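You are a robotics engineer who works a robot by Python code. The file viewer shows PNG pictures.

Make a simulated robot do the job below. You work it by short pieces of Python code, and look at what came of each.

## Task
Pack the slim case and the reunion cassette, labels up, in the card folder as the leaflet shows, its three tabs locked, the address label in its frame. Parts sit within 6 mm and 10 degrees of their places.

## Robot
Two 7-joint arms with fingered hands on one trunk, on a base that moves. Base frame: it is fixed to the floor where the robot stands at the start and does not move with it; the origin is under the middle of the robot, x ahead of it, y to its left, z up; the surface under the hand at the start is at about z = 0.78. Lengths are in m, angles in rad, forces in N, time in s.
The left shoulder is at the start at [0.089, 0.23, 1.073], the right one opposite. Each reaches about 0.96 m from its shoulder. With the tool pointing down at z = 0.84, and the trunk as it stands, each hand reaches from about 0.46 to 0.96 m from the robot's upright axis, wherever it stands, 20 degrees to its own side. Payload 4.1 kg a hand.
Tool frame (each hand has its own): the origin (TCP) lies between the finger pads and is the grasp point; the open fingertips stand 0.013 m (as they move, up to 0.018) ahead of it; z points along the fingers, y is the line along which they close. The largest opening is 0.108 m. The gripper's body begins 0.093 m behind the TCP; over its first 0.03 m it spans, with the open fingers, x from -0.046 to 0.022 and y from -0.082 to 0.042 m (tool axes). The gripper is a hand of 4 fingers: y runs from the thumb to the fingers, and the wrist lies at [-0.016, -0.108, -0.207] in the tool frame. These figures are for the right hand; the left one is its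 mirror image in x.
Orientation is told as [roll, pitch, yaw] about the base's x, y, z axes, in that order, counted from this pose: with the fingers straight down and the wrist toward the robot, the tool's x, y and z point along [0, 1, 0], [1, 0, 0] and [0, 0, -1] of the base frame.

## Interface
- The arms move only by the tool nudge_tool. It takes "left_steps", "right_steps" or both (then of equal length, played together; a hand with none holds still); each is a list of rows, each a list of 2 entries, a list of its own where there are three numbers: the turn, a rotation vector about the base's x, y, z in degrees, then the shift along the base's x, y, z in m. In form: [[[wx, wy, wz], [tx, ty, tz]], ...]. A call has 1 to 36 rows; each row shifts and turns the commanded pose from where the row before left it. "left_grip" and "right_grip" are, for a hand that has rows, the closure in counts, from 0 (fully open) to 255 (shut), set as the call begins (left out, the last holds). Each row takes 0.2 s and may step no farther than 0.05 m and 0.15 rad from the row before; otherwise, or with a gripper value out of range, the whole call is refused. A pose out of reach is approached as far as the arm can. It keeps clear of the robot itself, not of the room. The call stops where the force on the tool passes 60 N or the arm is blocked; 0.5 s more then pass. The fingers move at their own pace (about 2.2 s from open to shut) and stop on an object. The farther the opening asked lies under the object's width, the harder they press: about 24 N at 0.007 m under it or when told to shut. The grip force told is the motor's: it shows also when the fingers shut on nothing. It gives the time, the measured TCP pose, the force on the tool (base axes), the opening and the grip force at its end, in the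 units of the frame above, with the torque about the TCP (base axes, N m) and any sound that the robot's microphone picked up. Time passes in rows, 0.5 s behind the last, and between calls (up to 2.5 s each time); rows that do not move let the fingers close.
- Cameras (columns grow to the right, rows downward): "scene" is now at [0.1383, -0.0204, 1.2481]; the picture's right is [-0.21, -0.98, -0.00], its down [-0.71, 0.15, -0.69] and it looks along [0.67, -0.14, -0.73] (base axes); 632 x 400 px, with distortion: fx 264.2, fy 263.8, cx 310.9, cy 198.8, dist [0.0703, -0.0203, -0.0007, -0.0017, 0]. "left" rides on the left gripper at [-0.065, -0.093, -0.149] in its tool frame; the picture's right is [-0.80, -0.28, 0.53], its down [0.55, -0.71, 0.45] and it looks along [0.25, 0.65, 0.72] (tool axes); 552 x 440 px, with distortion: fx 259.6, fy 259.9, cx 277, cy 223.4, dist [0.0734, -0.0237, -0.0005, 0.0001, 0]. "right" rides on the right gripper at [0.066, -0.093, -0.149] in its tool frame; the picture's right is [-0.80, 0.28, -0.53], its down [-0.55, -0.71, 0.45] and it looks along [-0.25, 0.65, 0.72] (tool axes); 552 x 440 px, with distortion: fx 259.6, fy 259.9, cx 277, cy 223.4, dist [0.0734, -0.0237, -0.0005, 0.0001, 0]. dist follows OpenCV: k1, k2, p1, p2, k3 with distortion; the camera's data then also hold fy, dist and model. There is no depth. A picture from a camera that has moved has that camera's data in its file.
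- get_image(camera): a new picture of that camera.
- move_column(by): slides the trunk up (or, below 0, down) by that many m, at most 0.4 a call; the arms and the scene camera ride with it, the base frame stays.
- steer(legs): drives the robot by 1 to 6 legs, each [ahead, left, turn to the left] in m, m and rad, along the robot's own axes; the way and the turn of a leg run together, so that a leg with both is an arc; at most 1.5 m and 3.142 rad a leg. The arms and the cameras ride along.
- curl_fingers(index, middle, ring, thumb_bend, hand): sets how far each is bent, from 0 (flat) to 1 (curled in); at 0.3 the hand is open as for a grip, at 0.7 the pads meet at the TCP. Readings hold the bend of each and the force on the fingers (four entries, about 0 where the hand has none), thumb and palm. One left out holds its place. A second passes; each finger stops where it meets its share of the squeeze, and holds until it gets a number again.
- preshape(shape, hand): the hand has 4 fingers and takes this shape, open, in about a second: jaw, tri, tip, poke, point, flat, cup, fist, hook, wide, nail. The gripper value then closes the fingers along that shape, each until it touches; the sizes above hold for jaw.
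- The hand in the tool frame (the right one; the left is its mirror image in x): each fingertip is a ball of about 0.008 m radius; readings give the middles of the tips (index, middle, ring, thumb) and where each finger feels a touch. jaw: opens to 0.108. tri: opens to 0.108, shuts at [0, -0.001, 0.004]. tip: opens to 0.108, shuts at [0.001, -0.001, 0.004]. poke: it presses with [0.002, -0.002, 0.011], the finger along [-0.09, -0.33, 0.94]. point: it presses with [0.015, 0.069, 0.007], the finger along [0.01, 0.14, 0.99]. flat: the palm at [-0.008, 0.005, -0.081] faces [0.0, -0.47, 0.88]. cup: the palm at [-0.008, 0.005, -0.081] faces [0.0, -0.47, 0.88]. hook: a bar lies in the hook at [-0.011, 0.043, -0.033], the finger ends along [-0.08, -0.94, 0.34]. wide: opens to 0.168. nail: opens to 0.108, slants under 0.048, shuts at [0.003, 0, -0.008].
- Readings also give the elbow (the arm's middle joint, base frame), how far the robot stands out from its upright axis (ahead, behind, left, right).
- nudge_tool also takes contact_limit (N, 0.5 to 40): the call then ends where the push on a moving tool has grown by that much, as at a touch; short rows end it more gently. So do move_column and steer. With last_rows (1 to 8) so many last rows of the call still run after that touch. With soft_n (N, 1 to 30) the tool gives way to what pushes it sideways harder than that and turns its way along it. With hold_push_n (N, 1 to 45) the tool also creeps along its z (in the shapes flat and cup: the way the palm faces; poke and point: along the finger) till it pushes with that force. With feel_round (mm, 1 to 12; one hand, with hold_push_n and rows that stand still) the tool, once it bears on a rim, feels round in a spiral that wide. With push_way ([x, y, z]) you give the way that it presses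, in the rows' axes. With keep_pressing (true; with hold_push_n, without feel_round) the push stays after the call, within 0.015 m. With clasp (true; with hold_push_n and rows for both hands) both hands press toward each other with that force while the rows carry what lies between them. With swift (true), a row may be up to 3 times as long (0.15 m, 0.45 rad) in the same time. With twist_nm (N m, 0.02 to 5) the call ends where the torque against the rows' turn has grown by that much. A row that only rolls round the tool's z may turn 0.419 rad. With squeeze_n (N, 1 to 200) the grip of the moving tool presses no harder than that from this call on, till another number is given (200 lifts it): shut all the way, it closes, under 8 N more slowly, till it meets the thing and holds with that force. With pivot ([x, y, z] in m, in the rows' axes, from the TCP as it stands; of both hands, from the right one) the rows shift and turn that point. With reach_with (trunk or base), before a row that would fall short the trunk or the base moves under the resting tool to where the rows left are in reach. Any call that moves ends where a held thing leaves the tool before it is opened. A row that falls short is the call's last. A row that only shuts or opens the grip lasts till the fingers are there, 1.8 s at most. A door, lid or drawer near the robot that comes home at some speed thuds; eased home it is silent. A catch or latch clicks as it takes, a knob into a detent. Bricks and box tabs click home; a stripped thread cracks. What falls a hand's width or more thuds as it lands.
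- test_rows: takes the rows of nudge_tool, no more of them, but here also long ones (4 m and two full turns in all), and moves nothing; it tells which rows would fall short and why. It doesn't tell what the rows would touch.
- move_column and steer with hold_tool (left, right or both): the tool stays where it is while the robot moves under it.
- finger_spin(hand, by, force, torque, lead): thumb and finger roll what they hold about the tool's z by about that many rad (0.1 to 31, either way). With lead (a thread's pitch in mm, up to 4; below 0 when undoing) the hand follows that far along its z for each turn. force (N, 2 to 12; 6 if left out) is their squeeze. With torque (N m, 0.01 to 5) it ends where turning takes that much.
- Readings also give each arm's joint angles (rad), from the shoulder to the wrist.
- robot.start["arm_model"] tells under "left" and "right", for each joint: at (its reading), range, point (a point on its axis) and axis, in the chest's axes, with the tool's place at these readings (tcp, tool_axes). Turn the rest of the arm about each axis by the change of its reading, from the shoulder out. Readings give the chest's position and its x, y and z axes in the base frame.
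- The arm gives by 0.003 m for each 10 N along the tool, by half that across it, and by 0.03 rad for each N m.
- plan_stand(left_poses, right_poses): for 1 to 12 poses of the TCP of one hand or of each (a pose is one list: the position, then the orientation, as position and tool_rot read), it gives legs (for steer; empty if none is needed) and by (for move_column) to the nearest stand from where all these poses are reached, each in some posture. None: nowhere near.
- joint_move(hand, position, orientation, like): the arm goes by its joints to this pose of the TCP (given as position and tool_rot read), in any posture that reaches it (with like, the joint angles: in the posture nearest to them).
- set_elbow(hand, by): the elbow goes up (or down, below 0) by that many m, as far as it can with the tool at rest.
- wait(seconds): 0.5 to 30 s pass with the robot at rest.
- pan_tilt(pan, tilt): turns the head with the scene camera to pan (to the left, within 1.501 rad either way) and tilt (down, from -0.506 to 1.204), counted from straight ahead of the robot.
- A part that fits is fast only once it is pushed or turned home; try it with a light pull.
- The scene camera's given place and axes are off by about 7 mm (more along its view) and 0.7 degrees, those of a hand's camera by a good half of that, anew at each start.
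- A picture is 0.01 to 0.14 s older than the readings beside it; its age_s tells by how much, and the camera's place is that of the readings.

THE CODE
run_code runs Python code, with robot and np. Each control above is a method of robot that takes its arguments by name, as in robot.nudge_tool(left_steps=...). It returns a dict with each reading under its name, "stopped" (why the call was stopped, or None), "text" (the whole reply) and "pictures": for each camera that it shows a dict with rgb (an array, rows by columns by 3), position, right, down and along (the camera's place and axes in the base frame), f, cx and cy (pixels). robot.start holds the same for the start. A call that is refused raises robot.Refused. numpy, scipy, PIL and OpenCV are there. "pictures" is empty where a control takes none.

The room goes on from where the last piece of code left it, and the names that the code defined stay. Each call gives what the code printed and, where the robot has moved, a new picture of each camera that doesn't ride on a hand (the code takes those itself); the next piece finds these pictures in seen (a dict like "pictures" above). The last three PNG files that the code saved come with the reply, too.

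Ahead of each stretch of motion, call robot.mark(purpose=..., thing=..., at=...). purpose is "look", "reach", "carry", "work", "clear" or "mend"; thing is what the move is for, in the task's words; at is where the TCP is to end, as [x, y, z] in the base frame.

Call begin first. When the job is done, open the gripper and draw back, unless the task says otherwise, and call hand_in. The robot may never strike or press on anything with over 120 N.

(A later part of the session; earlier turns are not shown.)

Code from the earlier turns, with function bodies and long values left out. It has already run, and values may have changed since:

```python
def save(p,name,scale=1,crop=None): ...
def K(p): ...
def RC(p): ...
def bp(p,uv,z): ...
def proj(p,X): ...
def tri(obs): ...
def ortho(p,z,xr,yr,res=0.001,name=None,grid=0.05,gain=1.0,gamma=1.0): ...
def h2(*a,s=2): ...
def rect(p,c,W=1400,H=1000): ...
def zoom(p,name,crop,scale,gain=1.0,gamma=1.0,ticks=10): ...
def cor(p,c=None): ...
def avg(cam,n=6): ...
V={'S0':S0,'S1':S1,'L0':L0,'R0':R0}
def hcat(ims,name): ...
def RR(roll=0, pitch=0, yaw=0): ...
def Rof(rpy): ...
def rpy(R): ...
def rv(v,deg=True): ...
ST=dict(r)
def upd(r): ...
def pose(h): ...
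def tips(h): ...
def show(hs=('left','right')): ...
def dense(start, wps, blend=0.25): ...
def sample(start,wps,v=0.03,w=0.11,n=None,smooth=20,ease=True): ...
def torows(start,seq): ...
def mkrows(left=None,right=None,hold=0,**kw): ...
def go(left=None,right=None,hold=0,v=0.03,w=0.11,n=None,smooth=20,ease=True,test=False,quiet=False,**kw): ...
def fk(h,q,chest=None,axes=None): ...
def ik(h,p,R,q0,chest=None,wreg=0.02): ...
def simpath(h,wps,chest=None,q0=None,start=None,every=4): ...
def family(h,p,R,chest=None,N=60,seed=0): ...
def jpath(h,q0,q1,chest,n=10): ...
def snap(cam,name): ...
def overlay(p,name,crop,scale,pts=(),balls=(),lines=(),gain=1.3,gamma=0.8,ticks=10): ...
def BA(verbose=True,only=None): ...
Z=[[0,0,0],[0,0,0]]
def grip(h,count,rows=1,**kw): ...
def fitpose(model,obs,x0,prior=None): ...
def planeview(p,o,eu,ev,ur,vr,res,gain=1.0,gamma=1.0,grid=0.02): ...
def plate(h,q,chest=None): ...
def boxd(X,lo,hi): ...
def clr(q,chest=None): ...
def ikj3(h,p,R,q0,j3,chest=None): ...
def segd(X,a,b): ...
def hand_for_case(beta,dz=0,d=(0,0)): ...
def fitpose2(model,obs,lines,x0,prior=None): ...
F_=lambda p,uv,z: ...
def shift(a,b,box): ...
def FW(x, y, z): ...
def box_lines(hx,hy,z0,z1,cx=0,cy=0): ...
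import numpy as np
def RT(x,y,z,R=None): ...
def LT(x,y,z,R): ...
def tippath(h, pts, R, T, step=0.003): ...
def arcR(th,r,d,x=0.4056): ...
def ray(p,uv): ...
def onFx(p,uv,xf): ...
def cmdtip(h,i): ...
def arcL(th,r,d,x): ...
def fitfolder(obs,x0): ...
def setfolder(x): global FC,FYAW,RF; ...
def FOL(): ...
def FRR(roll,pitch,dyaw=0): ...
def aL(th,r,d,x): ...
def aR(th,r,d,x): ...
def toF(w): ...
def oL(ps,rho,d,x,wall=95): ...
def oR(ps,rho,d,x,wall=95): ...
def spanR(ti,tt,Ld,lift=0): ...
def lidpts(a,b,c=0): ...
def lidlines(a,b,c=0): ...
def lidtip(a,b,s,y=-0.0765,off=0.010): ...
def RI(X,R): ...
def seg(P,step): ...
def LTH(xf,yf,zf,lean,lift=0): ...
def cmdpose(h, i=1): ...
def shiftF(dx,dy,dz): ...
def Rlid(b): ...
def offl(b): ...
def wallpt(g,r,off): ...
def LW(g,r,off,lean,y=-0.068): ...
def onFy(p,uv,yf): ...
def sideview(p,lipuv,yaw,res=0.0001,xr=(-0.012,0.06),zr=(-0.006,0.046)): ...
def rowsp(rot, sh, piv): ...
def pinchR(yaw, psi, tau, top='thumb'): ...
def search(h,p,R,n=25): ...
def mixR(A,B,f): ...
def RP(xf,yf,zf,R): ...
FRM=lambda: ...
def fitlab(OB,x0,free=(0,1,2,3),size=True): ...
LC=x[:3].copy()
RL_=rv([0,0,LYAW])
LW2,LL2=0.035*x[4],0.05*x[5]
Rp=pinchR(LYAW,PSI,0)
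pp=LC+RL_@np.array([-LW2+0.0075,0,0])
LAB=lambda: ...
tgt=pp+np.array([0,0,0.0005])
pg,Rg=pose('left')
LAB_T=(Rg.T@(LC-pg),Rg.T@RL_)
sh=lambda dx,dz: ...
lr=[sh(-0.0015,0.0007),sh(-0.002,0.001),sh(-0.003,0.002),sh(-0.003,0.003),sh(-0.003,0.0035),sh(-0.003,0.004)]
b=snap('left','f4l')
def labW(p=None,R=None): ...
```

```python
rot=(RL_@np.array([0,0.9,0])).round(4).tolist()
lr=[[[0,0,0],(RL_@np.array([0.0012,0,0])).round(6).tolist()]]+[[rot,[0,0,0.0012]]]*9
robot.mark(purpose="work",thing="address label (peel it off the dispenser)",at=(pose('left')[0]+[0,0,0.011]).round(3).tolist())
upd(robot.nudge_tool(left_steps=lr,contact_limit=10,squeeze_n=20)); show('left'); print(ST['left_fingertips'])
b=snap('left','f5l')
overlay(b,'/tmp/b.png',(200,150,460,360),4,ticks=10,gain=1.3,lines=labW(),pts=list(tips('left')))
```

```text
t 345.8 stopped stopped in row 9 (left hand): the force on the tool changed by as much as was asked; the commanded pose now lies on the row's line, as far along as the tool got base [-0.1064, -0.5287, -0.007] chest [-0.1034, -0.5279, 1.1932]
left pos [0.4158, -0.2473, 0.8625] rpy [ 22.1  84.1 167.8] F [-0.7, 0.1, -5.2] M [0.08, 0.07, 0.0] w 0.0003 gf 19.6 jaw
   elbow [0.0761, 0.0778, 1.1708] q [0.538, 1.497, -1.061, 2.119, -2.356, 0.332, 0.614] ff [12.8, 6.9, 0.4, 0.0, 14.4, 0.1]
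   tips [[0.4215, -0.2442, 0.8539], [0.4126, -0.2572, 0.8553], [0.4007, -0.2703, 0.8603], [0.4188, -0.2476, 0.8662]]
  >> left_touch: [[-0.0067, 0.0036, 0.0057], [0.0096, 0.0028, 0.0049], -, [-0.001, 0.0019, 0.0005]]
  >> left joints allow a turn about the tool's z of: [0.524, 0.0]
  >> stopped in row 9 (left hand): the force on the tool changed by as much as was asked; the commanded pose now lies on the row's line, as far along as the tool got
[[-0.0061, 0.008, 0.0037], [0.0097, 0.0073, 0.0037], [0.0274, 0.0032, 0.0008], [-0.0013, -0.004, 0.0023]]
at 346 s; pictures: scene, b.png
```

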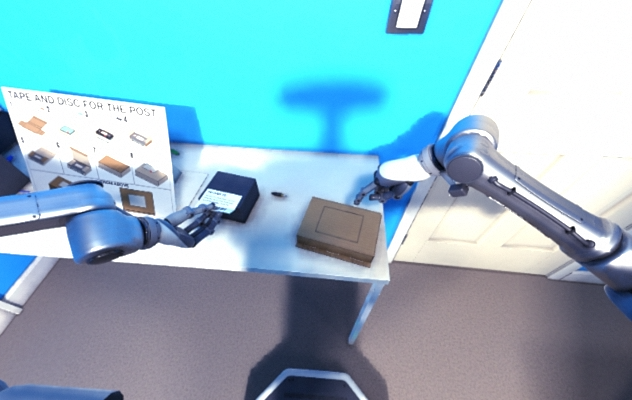

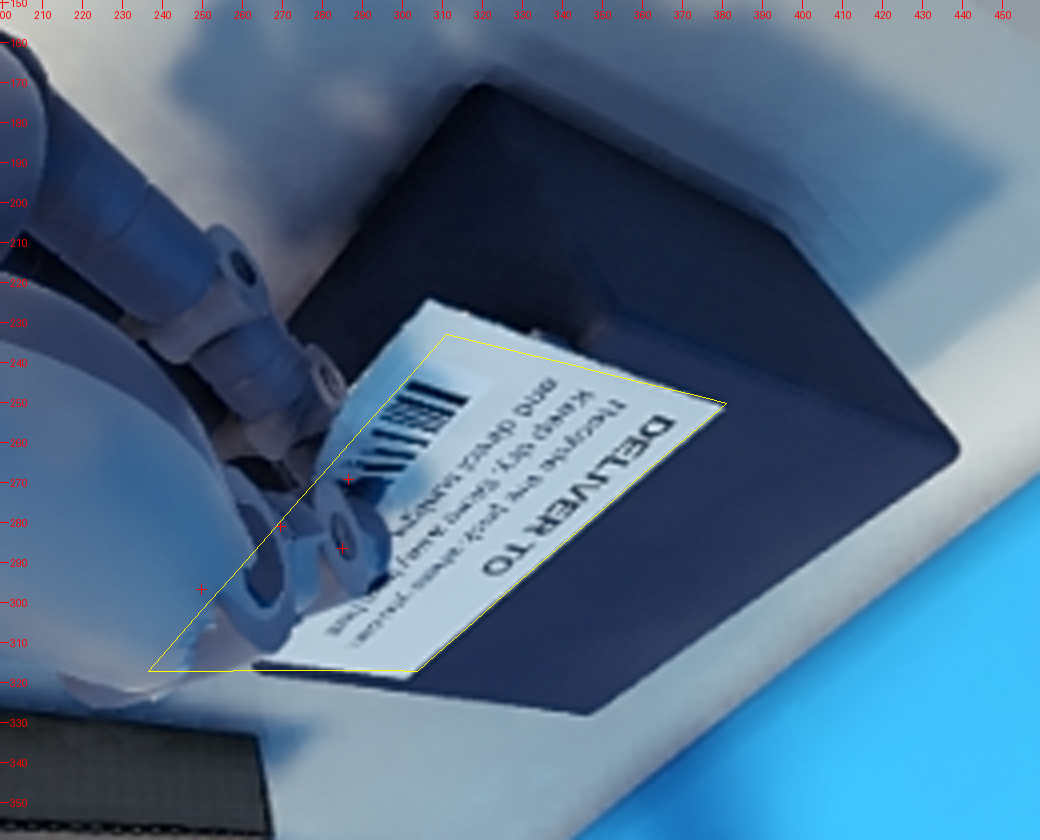

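```python
overlay(V['f5l'],'/tmp/a.png',(250,205,390,325),8,ticks=10,gain=1.2,lines=LAB())
c=snap('right','f5r'); s=snap('scene','f5s')
overlay(c,'/tmp/b.png',(240,0,350,100),10,ticks=10,gain=1.1,gamma=1.0,lines=LAB())
overlay(s,'/tmp/c.png',(175,165,275,245),10,ticks=10,gain=0.9,gamma=1.2,lines=LAB())
```

```text
at 346 s; pictures: a.png, b.png, c.png
```

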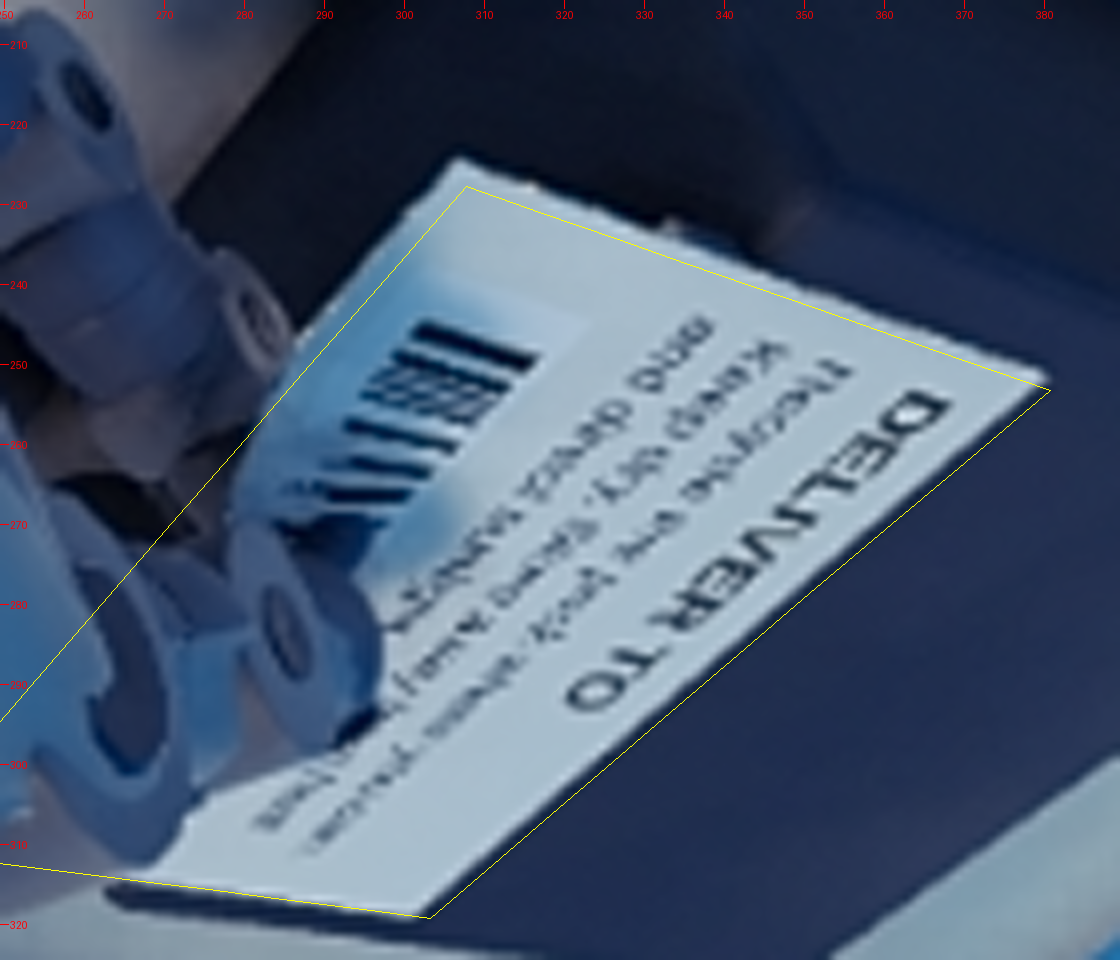

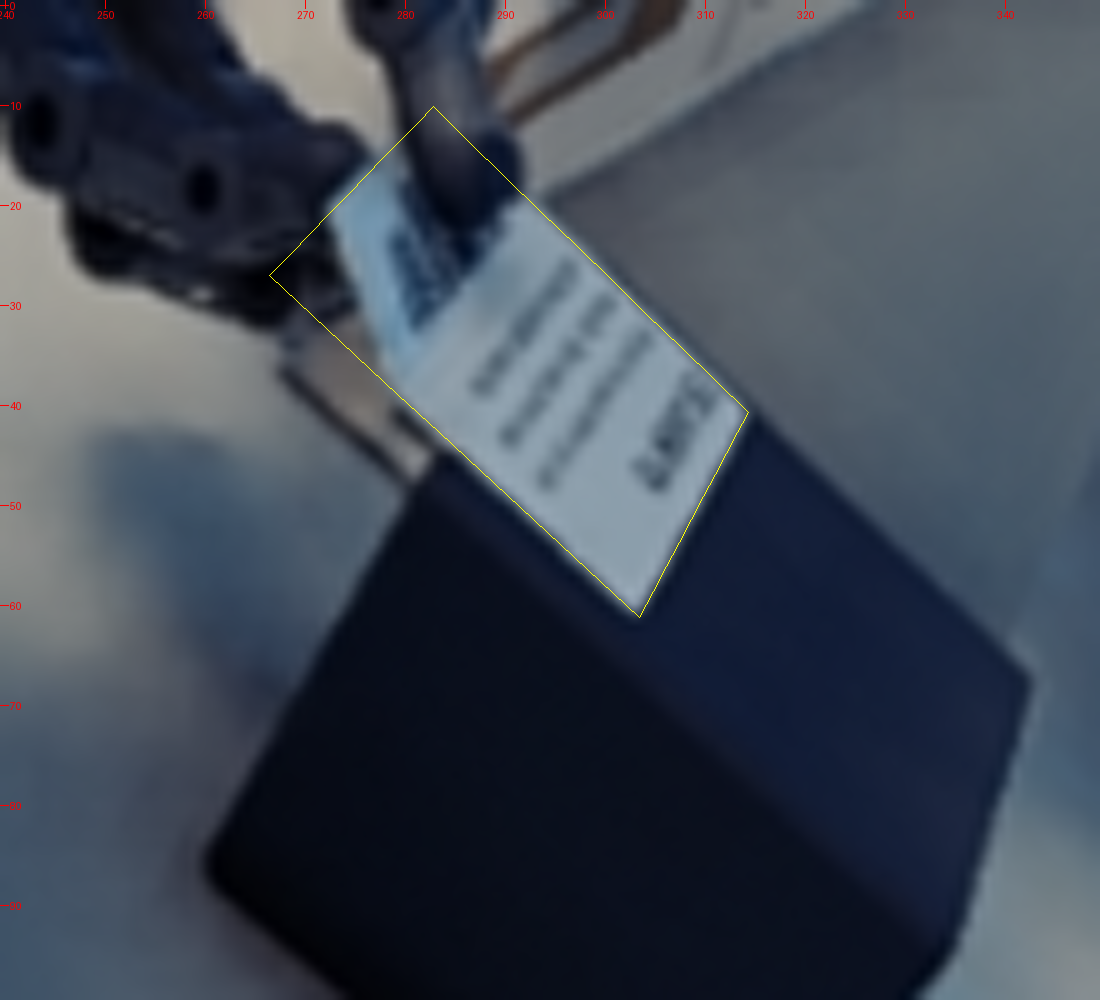

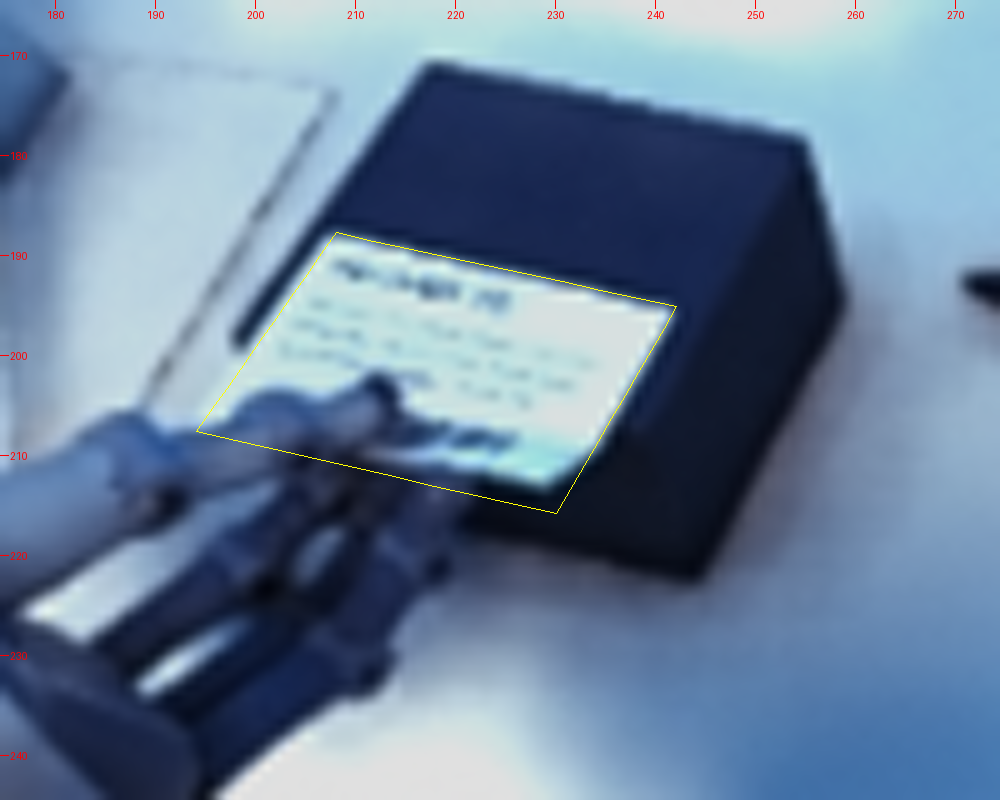

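```python
PIV=LC+RL_@np.array([-LW2+0.0233,0,0])
def peel(al,d=0,dx=0,dz=0):
    Q=RL_@rv([0,al,0])@RL_.T
    return (PIV+Q@(pg-PIV)+Q@RL_@np.array([-d,0,0])+RL_@np.array([dx,0,dz]),Q@Rg)
p,R=pose('left'); pc,Rc=cmdpose('left'); print('now',((p-PIV)@RL_).round(4),'cmd',((pc-PIV)@RL_).round(4))
seq=[peel(a,d) for a,d in [(12,0),(17,0),(22,0),(27,0),(32,0),(37,0.0005),(42,0.001),(46,0.0015),(48,0.002)]]
# blend from where the hand is
seq[0]=(0.75*pc+0.25*peel(27)[0],seq[0][1]); seq[1]=(0.5*pc+0.5*peel(27)[0],seq[1][1]); seq[2]=(0.25*pc+0.75*peel(27)[0],seq[2][1])
for w in seq: print(((w[0]-PIV)@RL_).round(4))
lr=torows((pc,R),seq)
print(robot.test_rows(left_steps=lr)['text'])
robot.mark(purpose="work",thing="address label (peel it off the dispenser)",at=seq[-1][0].round(3).tolist())
upd(robot.nudge_tool(left_steps=lr,contact_limit=8)); show('left'); print(ST['left_fingertips'])
b=snap('left','f6l'); c=snap('right','f6r')
overlay(b,'/tmp/a.png',(200,130,440,340),4.5,ticks=10,gain=1.2,lines=LAB())
overlay(c,'/tmp/b.png',(240,0,350,100),10,ticks=10,gain=1.1,gamma=1.0,lines=LAB())
```

```text
now [-0.0162  0.0041  0.0073] cmd [-0.0159  0.0029  0.0089]
[-0.0152  0.0028  0.0087]
[-0.0145  0.0026  0.0086]
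[-0.0138  0.0025  0.0085]
[-0.0131  0.0024  0.0084]
[-0.0123  0.0024  0.0095]
[-0.0119  0.0024  0.0108]
[-0.0112  0.0024  0.0122]
[-0.0107  0.0024  0.0133]
[-0.0106  0.0024  0.014 ]
every row is in reach
left fingertips at the last pose, as now bent (base frame): [[0.42, -0.246, 0.86], [0.413, -0.26, 0.865], [0.407, -0.273, 0.875], [0.426, -0.251, 0.87]]
t 348.1 stopped None base [-0.1063, -0.5287, -0.007] chest [-0.1019, -0.5272, 1.1939]
left pos [0.4216, -0.249, 0.8699] rpy [ 22.9  42.  167.5] F [2.3, 5.2, -3.9] M [0.03, 0.01, 0.0] w 0.0003 gf 19.8 jaw
   elbow [0.1652, 0.0448, 1.2122] q [1.056, 1.4, -1.414, 1.848, -1.335, 0.976, 0.07] ff [8.9, 6.8, 0.1, 0.0, 14.6, 0.0]
   tips [[0.4215, -0.2441, 0.8609], [0.4138, -0.2579, 0.8653], [0.4075, -0.2715, 0.8761], [0.4271, -0.2497, 0.8696]]
  >> left_touch: [[-0.0079, 0.0021, 0.0041], [0.0105, 0.0017, 0.0038], -, [-0.0019, 0.0008, 0.0025]]
  >> left joints allow a turn about the tool's z of: [1.745, -4.712]
[[-0.0067, 0.0069, 0.0036], [0.0097, 0.0073, 0.0037], [0.0272, 0.0024, 0.0], [-0.002, -0.0039, 0.0034]]
at 348 s; pictures: scene, a.png, b.png
```

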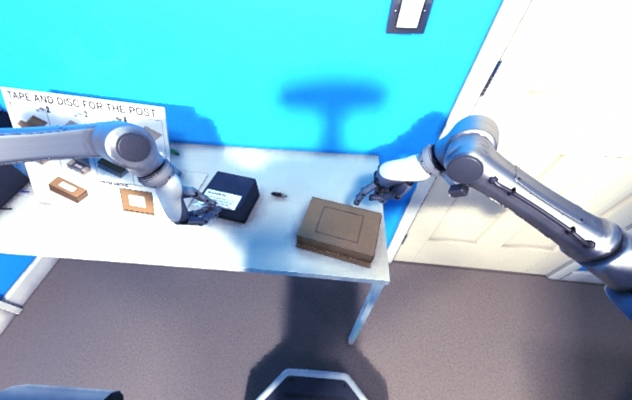

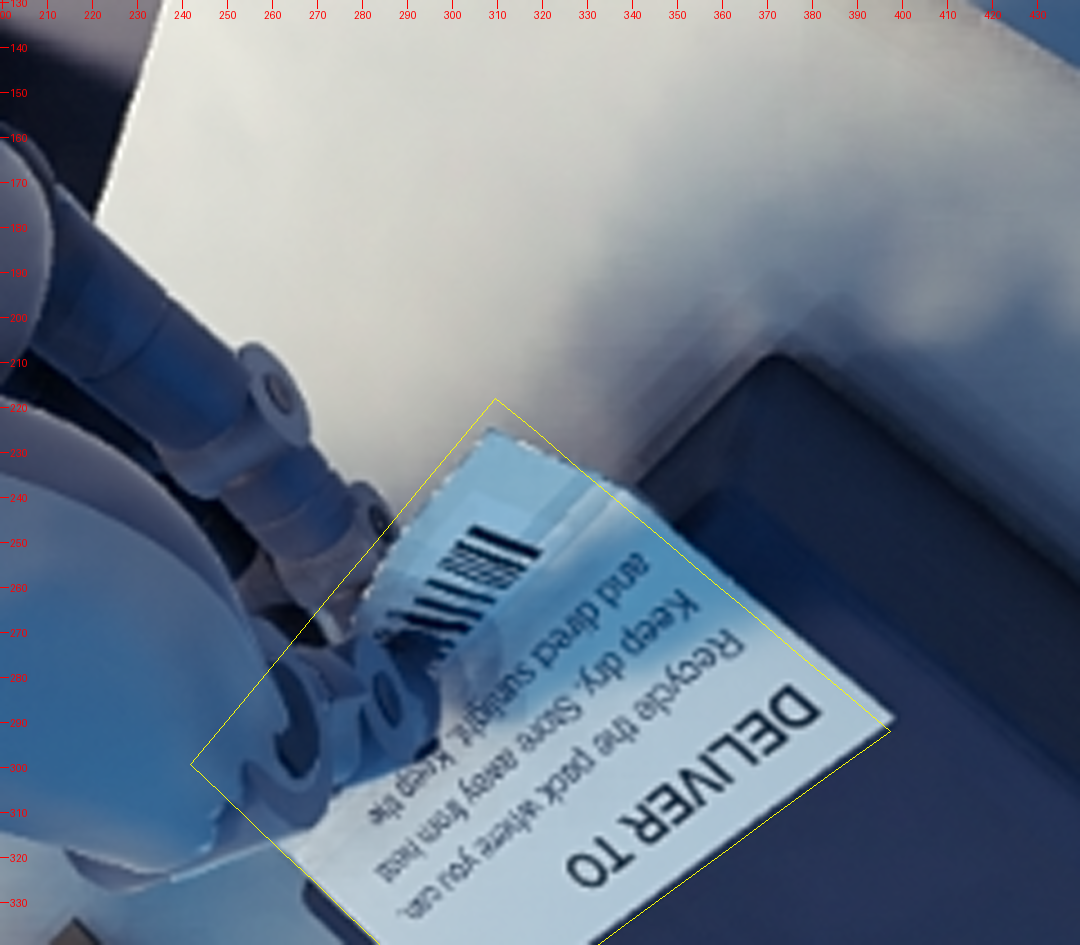

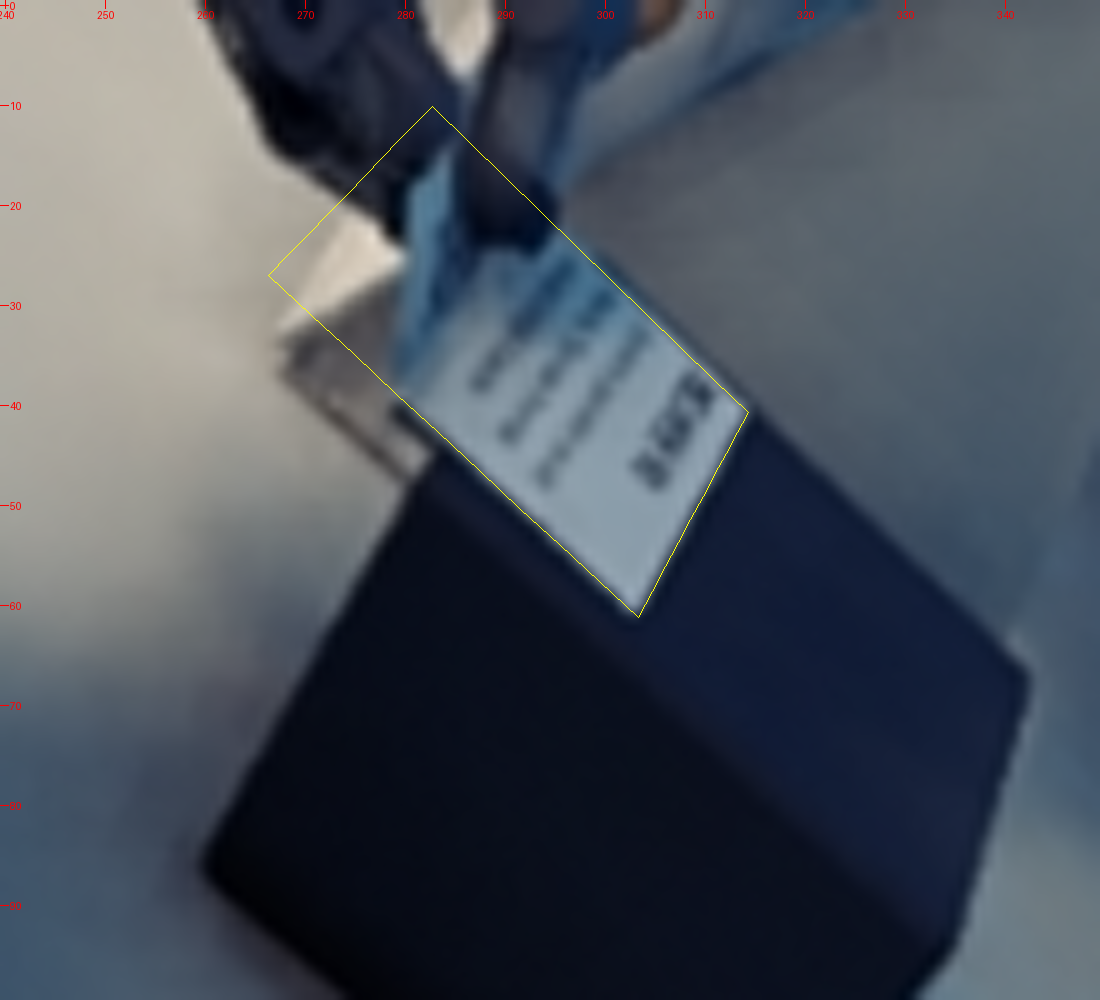

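```python
shL=lambda dx,dy,dz:[[0,0,0],(RL_@np.array([dx,dy,dz])).round(6).tolist()]
lr=[shL(0,0.0008,0.0004)]*2+[shL(0.0001,0,0.0006)]*10
robot.mark(purpose="work",thing="address label (peel it off the dispenser)",at=(pose('left')[0]+[0.001,0.001,0.007]).round(3).tolist())
upd(robot.nudge_tool(left_steps=lr,contact_limit=11)); show('left'); print(ST['left_fingertips'])
b=snap('left','f7l'); c=snap('right','f7r')
overlay(b,'/tmp/a.png',(200,130,440,360),4.5,ticks=10,gain=1.2,lines=LAB())
overlay(c,'/tmp/b.png',(240,0,350,100),10,ticks=10,gain=1.1,gamma=1.0,lines=LAB())
```

```text
t 351.0 stopped None base [-0.1063, -0.5287, -0.007] chest [-0.1019, -0.5286, 1.1949]
left pos [0.4237, -0.2502, 0.8723] rpy [ 22.9  41.8 167.5] F [0.3, -1.7, -9.2] M [0.02, 0.06, 0.01] w 0.0003 gf 20.1 jaw
   elbow [0.1656, 0.0455, 1.2113] q [1.059, 1.4, -1.407, 1.843, -1.326, 0.988, 0.066] ff [11.5, 6.5, 0.0, 0.0, 12.9, 0.0]
   tips [[0.4233, -0.2432, 0.8612], [0.4168, -0.2592, 0.8668], [0.4096, -0.2728, 0.8786], [0.4294, -0.2493, 0.8735]]
  >> left_touch: [[-0.0092, 0.004, 0.0045], [0.0083, 0.0021, 0.0034], -, [-0.0005, 0.001, 0.0019]]
  >> left joints allow a turn about the tool's z of: [1.745, -4.887]
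[[-0.0089, 0.0088, 0.0038], [0.0091, 0.0072, 0.0048], [0.0272, 0.0024, 0.0], [-0.003, -0.0048, 0.0016]]
at 351 s; pictures: scene, a.png, b.png
```

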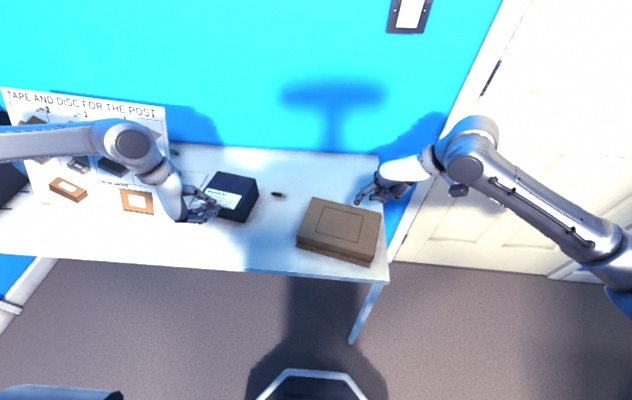

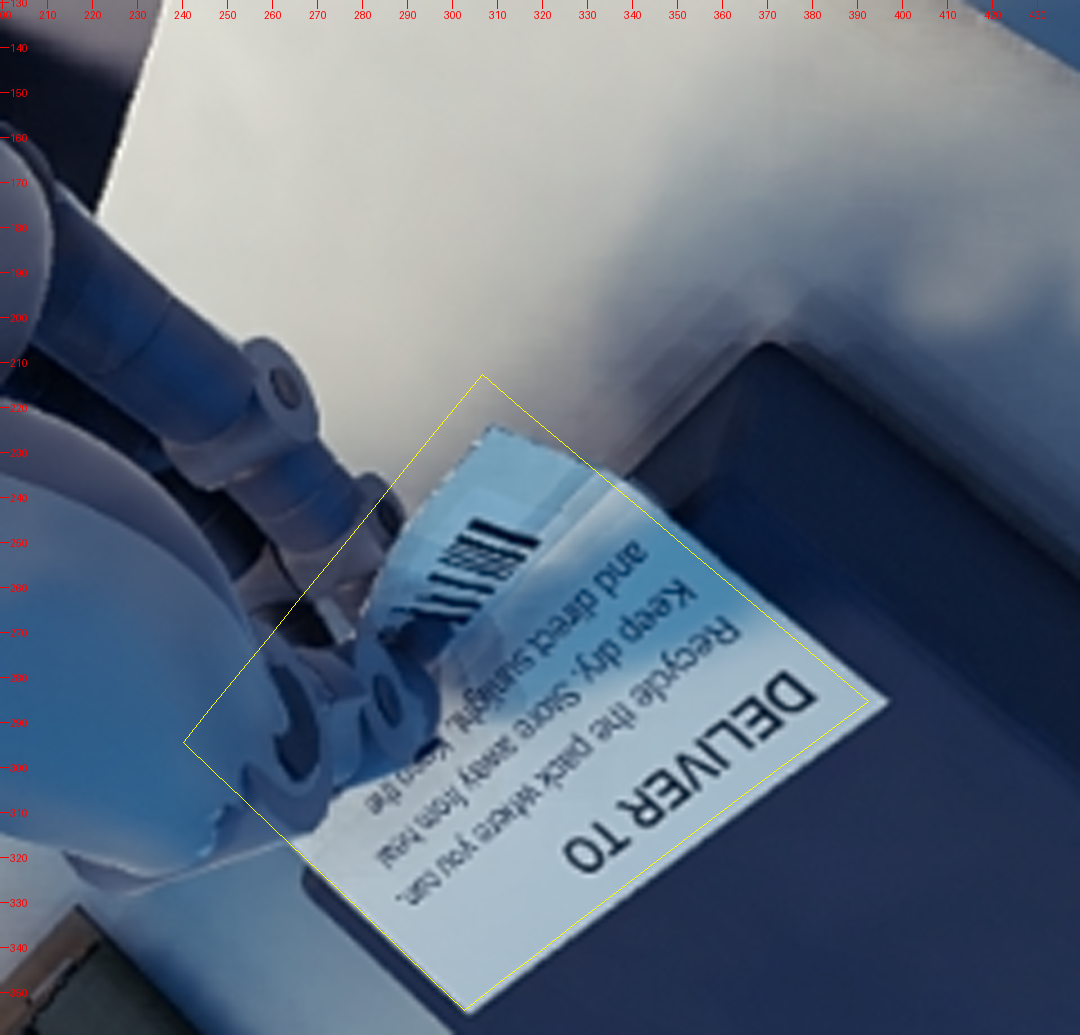

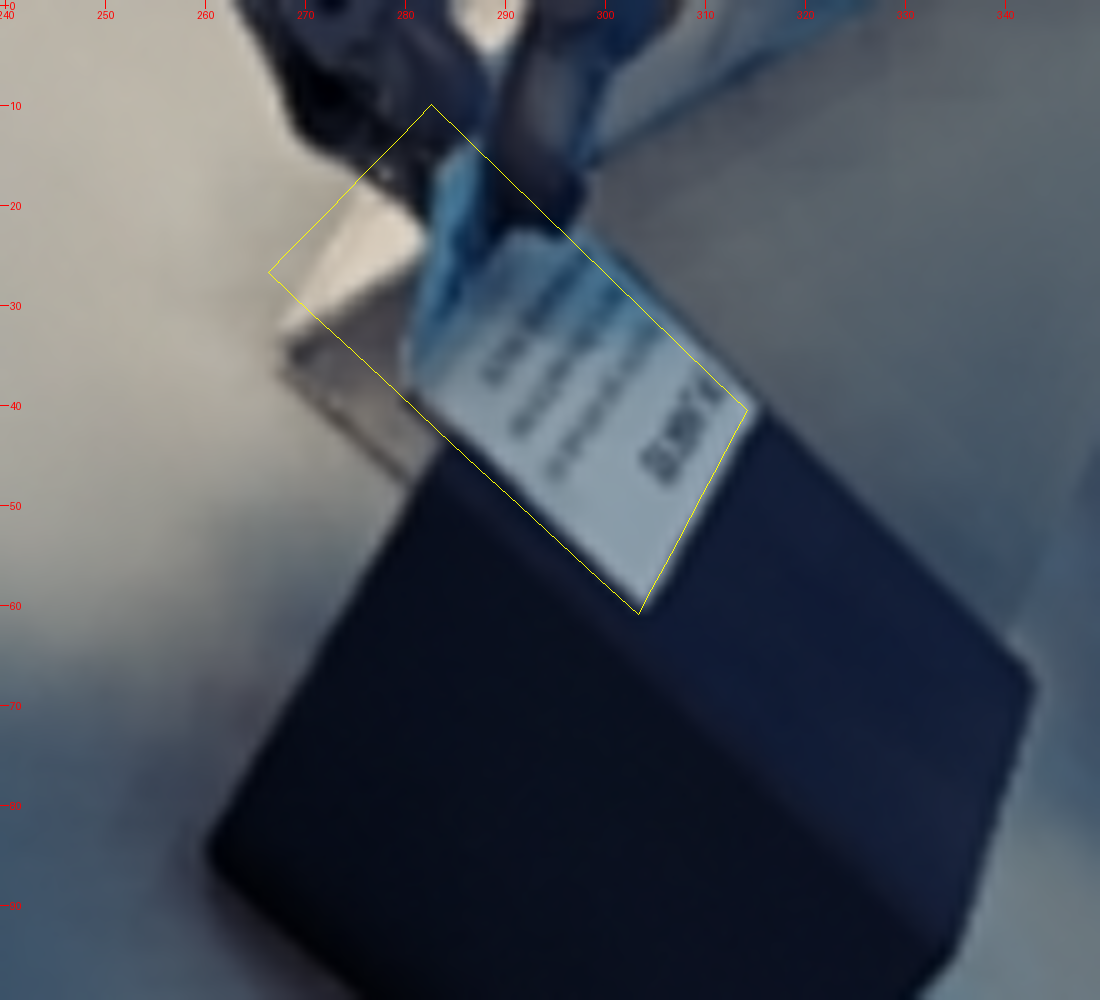

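```python
b=avg('left',12); V['f7l2']=b
zoom(b,'/tmp/a.png',(265,212,365,312),11,gain=1.15,gamma=1.3,ticks=10)
c=avg('right',12)
zoom(c,'/tmp/b.png',(262,2,322,66),17,gain=1.4,gamma=1.0,ticks=10)
s=snap('scene','f7s')
zoom(s,'/tmp/c.png',(165,160,275,245),10,gain=0.9,gamma=1.2,ticks=10)
```

```text
at 351 s; pictures: a.png, b.png, c.png
```

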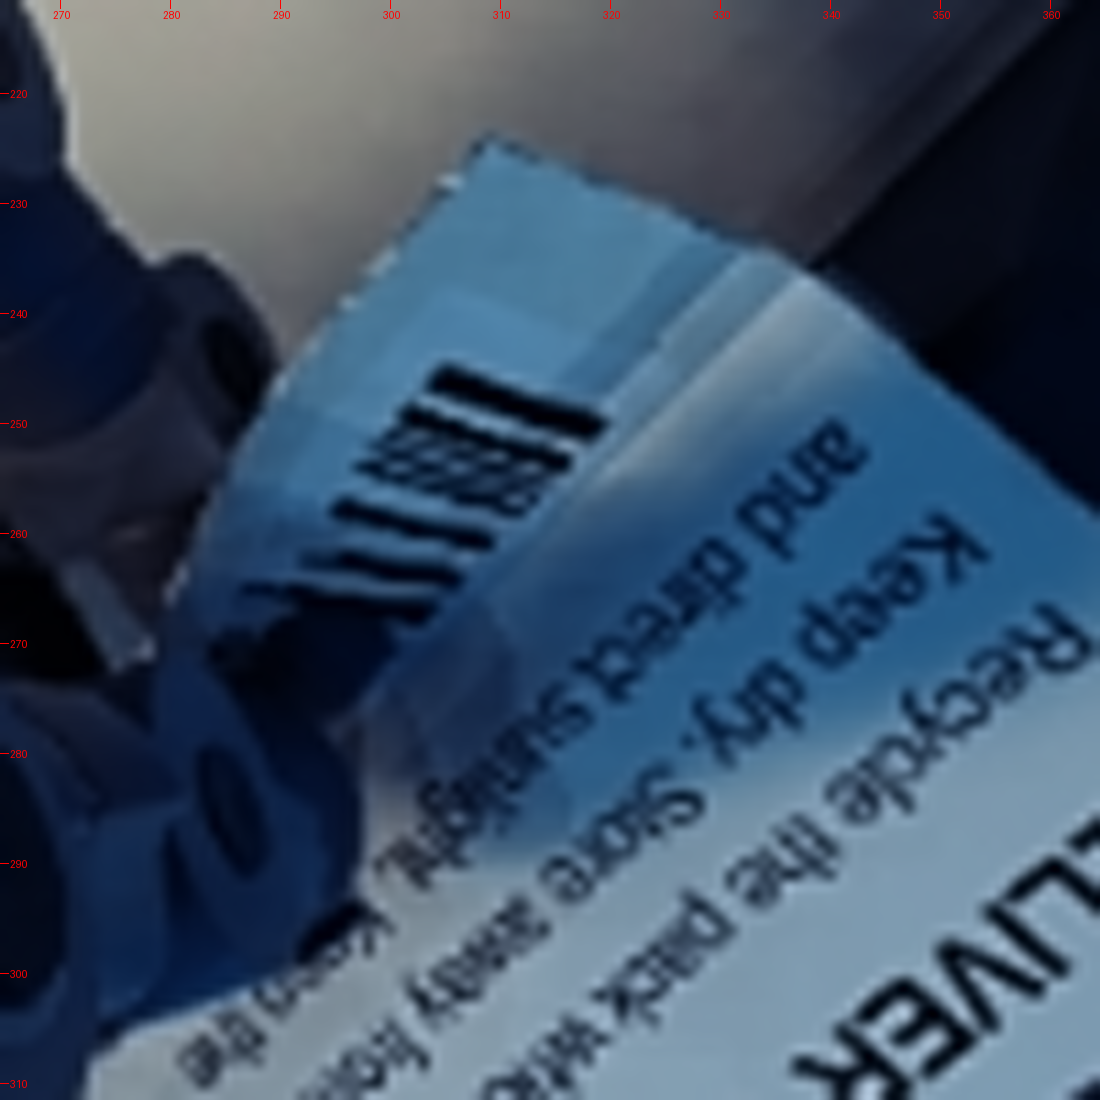

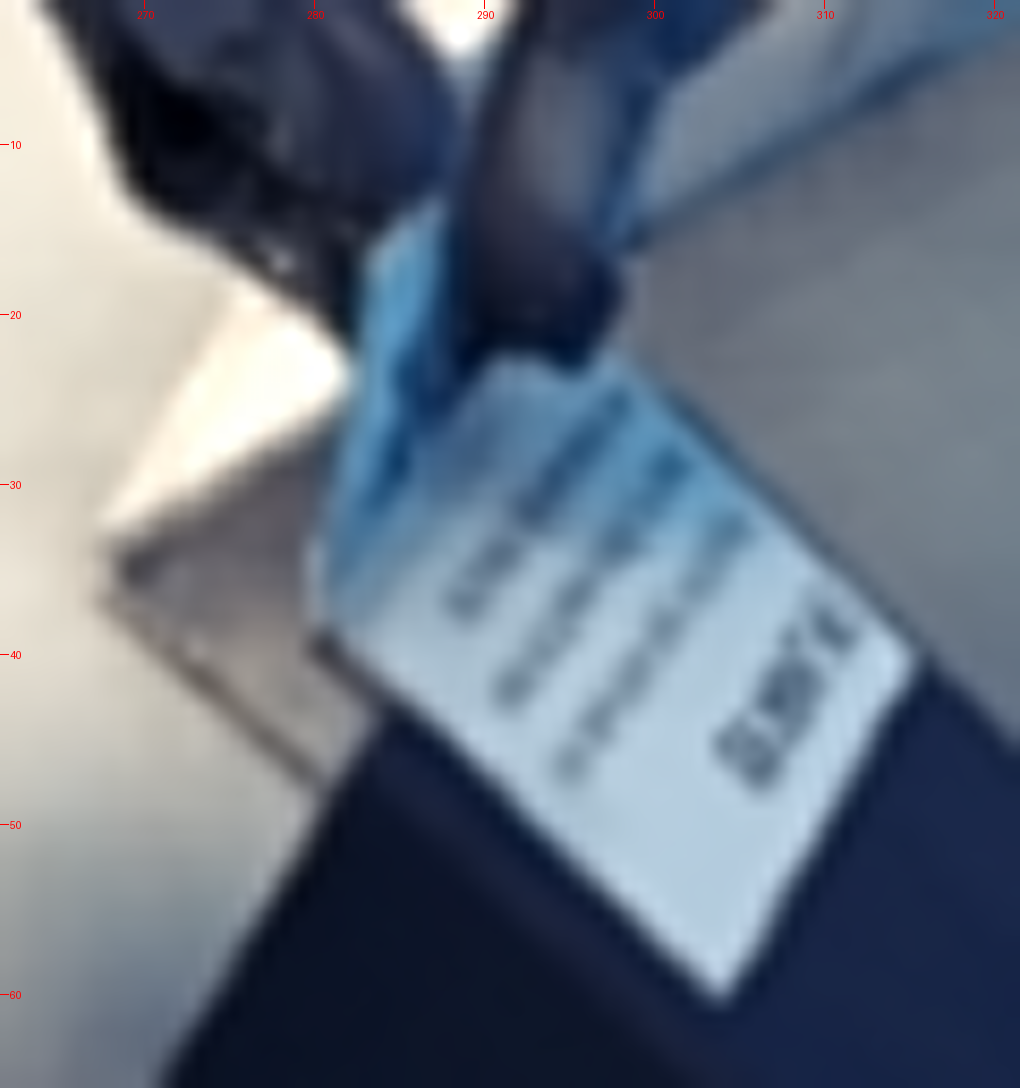

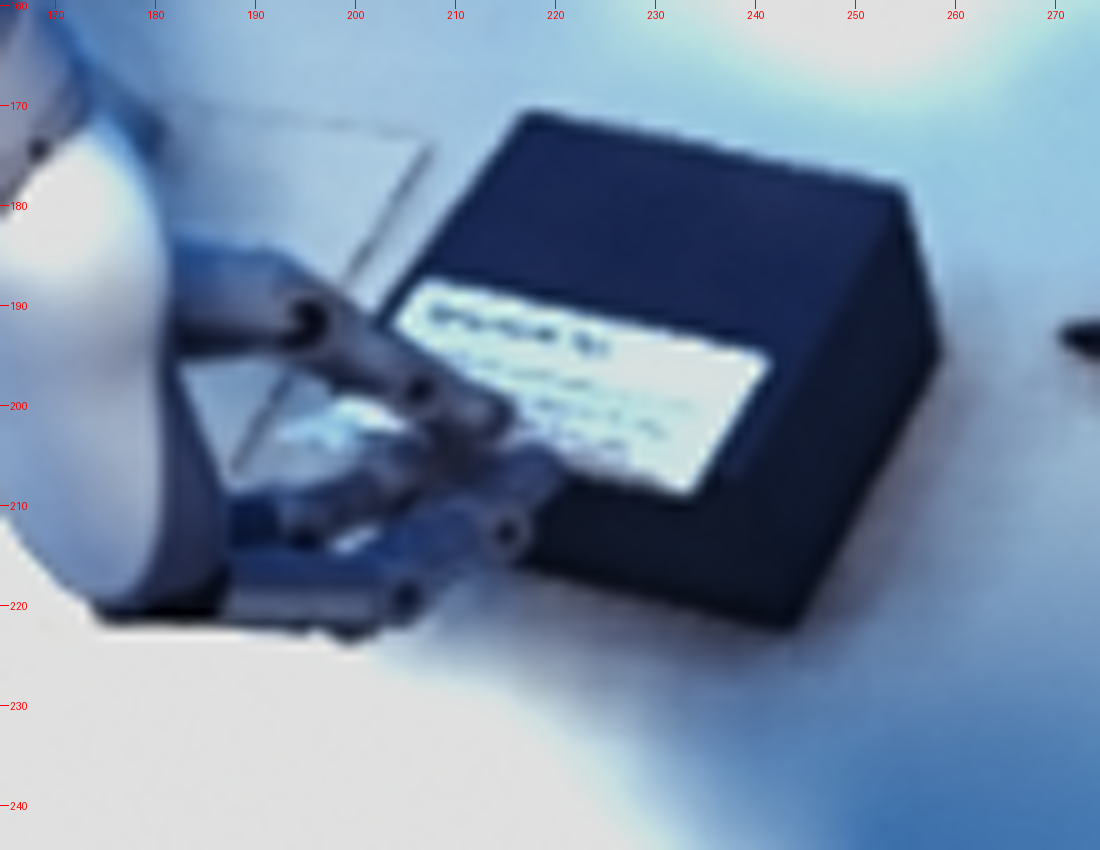

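```python
upd(robot.wait(seconds=1.5)); show('left')
b=snap('left','f8l'); c=snap('right','f8r')
overlay(b,'/tmp/a.png',(200,130,440,360),4,ticks=10,gain=1.2,lines=LAB())
overlay(c,'/tmp/b.png',(240,0,350,130),8,ticks=10,gain=1.1,gamma=1.0,lines=LAB())
```

```text
t 352.5 stopped None base [-0.1063, -0.5287, -0.007] chest [-0.1019, -0.5285, 1.1949]
left pos [0.4235, -0.2485, 0.8725] rpy [ 22.7  41.8 167.5] F [-0.3, -1.6, -10.5] M [0.05, 0.04, 0.0] w 0.0003 gf 20.0 jaw
   elbow [0.1656, 0.0455, 1.2113] q [1.061, 1.401, -1.405, 1.843, -1.326, 0.988, 0.065] ff [10.8, 6.9, 0.0, 0.0, 12.7, 0.1]
   tips [[0.4231, -0.2415, 0.8615], [0.4166, -0.2575, 0.867], [0.4095, -0.2711, 0.8787], [0.4292, -0.2476, 0.8737]]
  >> left_mean force: [-0.18, -1.47, -10.15]
  >> left_touch: [[-0.0092, 0.0029, 0.004], [0.0095, 0.0014, 0.0039], -, [-0.0008, 0.0006, 0.0006]]
  >> right_mean force: [0.0, 0.18, 0.2]
at 353 s; pictures: scene, a.png, b.png
```

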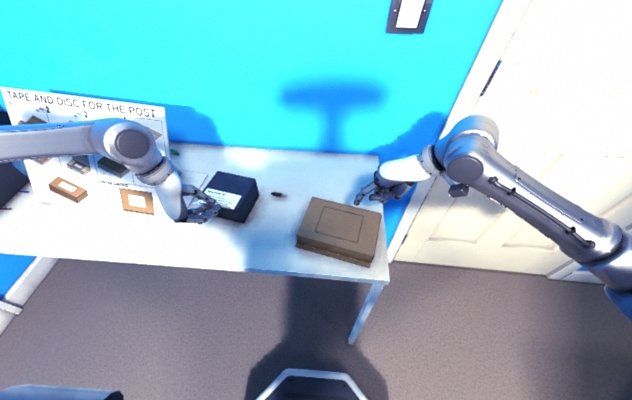

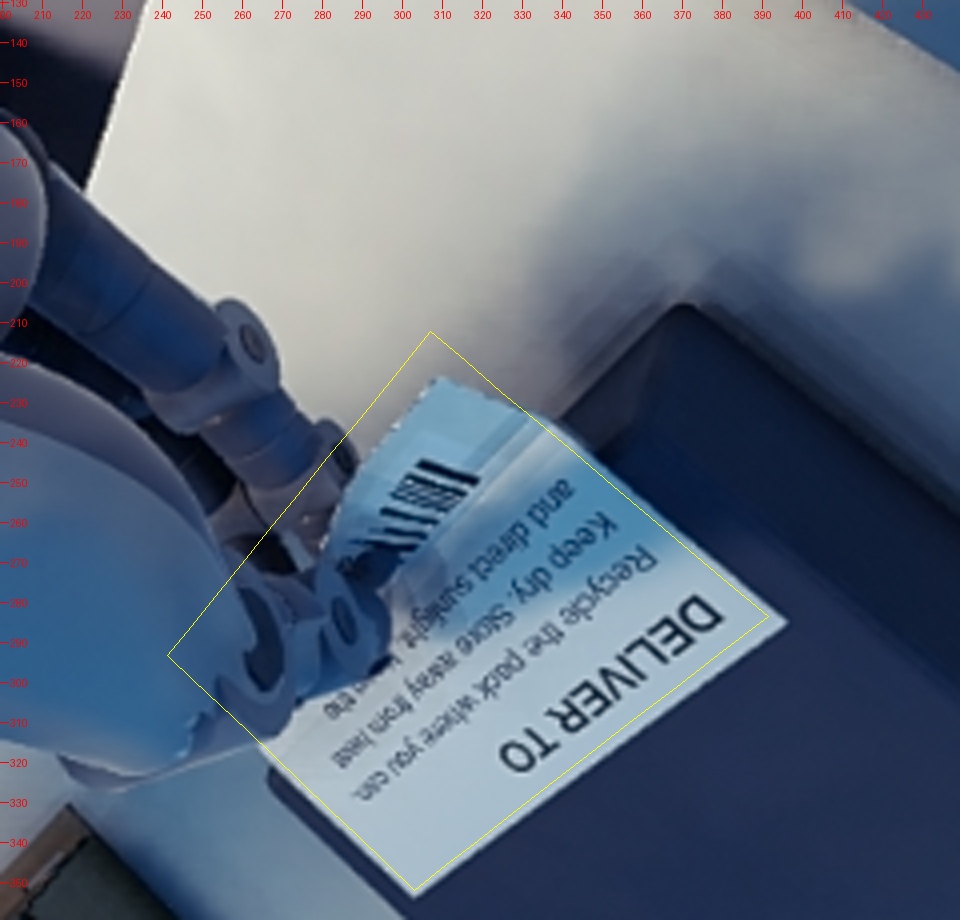

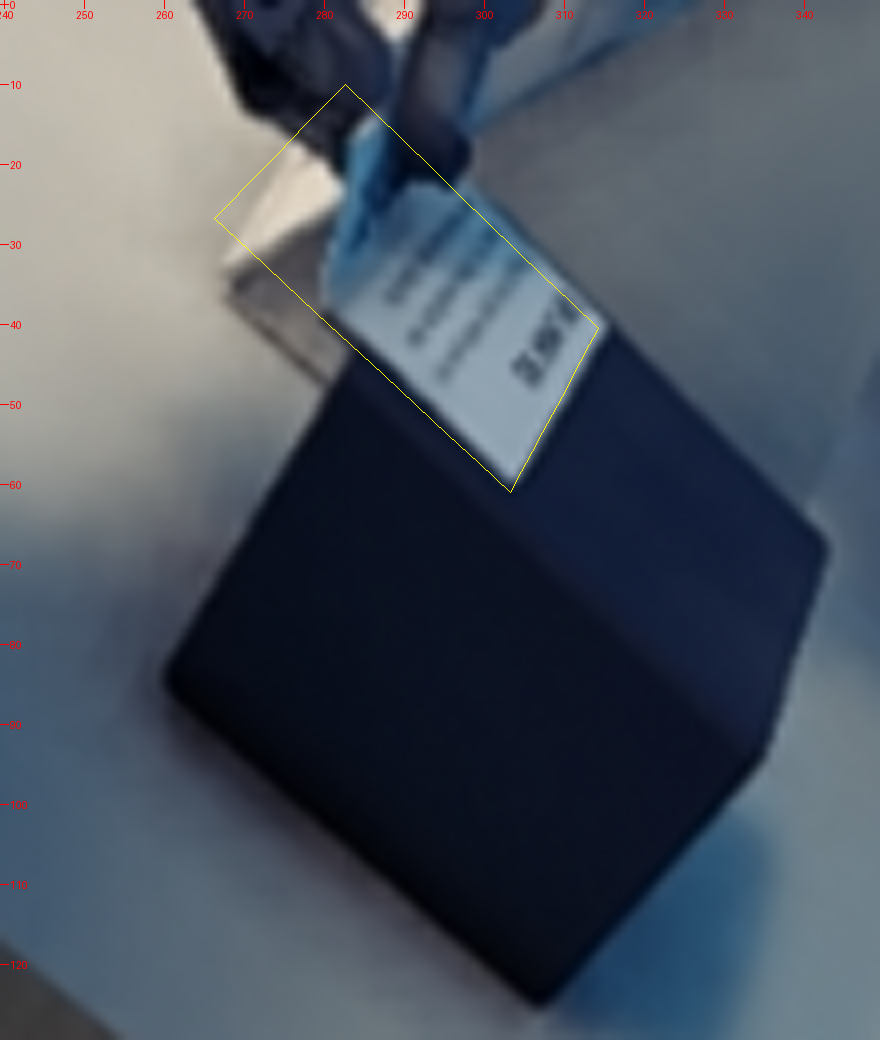

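```python
p,R=pose('left'); pc,Rc=cmdpose('left')
L_=lambda w:((np.array(w)-PIV)@RL_).round(4)
for t in ST['left_touch']:
    if t: q=L_(p+R@np.array(t)); print('touch',q,np.degrees(np.arctan2(q[2]-0.0025,-q[0])).round(0),np.hypot(q[0],q[2]-0.0025).round(4))
print('tips',[L_(t).tolist() for t in tips('left')]); print('tcp',L_(p),'cmd',L_(pc))
def onLy(pic,uv,yl):
    d=RL_.T@ray(pic,np.array(uv,float))[0]; o=(pic['position']-PIV)@RL_; return (o+d*(yl-o[1])/d[1]).round(4)
print('right edge',onLy(V['f8r'],(279.7,36),-0.0496),onLy(V['f8r'],(283,17),-0.0496),onLy(V['f8r'],(303.8,60.5),-0.0496))
print('left edge',onLy(V['f8l'],(334,234),0.0496),onLy(V['f8l'],(309,223.5),0.0496),onLy(V['f8l'],(396.5,284.5),0.0496))
s=V['f7s']; print('leaflet corners')
zoom(s,'/tmp/c.png',(60,80,230,240),6,gain=0.9,gamma=1.3,ticks=10)
for al in (48,60,66,72):
    q,Q=peel(al); print(al,'camera',(q+Q@np.array([-0.065,-0.093,-0.149])).round(3))
```

```text
touch [-0.0057  0.0114  0.01  ] 53.0 0.0094
touch [-0.0096 -0.0058  0.0164] 55.0 0.0169
touch [-0.0083  0.005   0.0163] 59.0 0.0161
tips [[-0.0103, 0.0112, 0.0063], [-0.0132, -0.0057, 0.0118], [-0.0174, -0.0205, 0.0236], [-0.003, 0.0066, 0.0185]]
tcp [-0.0084  0.0045  0.0173] cmd [-0.0091  0.0036  0.0213]
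right edge [-0.001  -0.0496  0.0033] [-0.0092 -0.0496  0.0242] [ 0.0471 -0.0496  0.001 ]
left edge [-0.0003  0.0496 -0.0014] [-0.0172  0.0496  0.011 ] [ 0.0505  0.0496 -0.0037]
leaflet corners
48 camera [ 0.441 -0.134  1.013]
60 camera [ 0.473 -0.141  1.013]
66 camera [ 0.489 -0.144  1.01 ]
72 camera [ 0.505 -0.148  1.006]
at 353 s; pictures: scene, c.png
```

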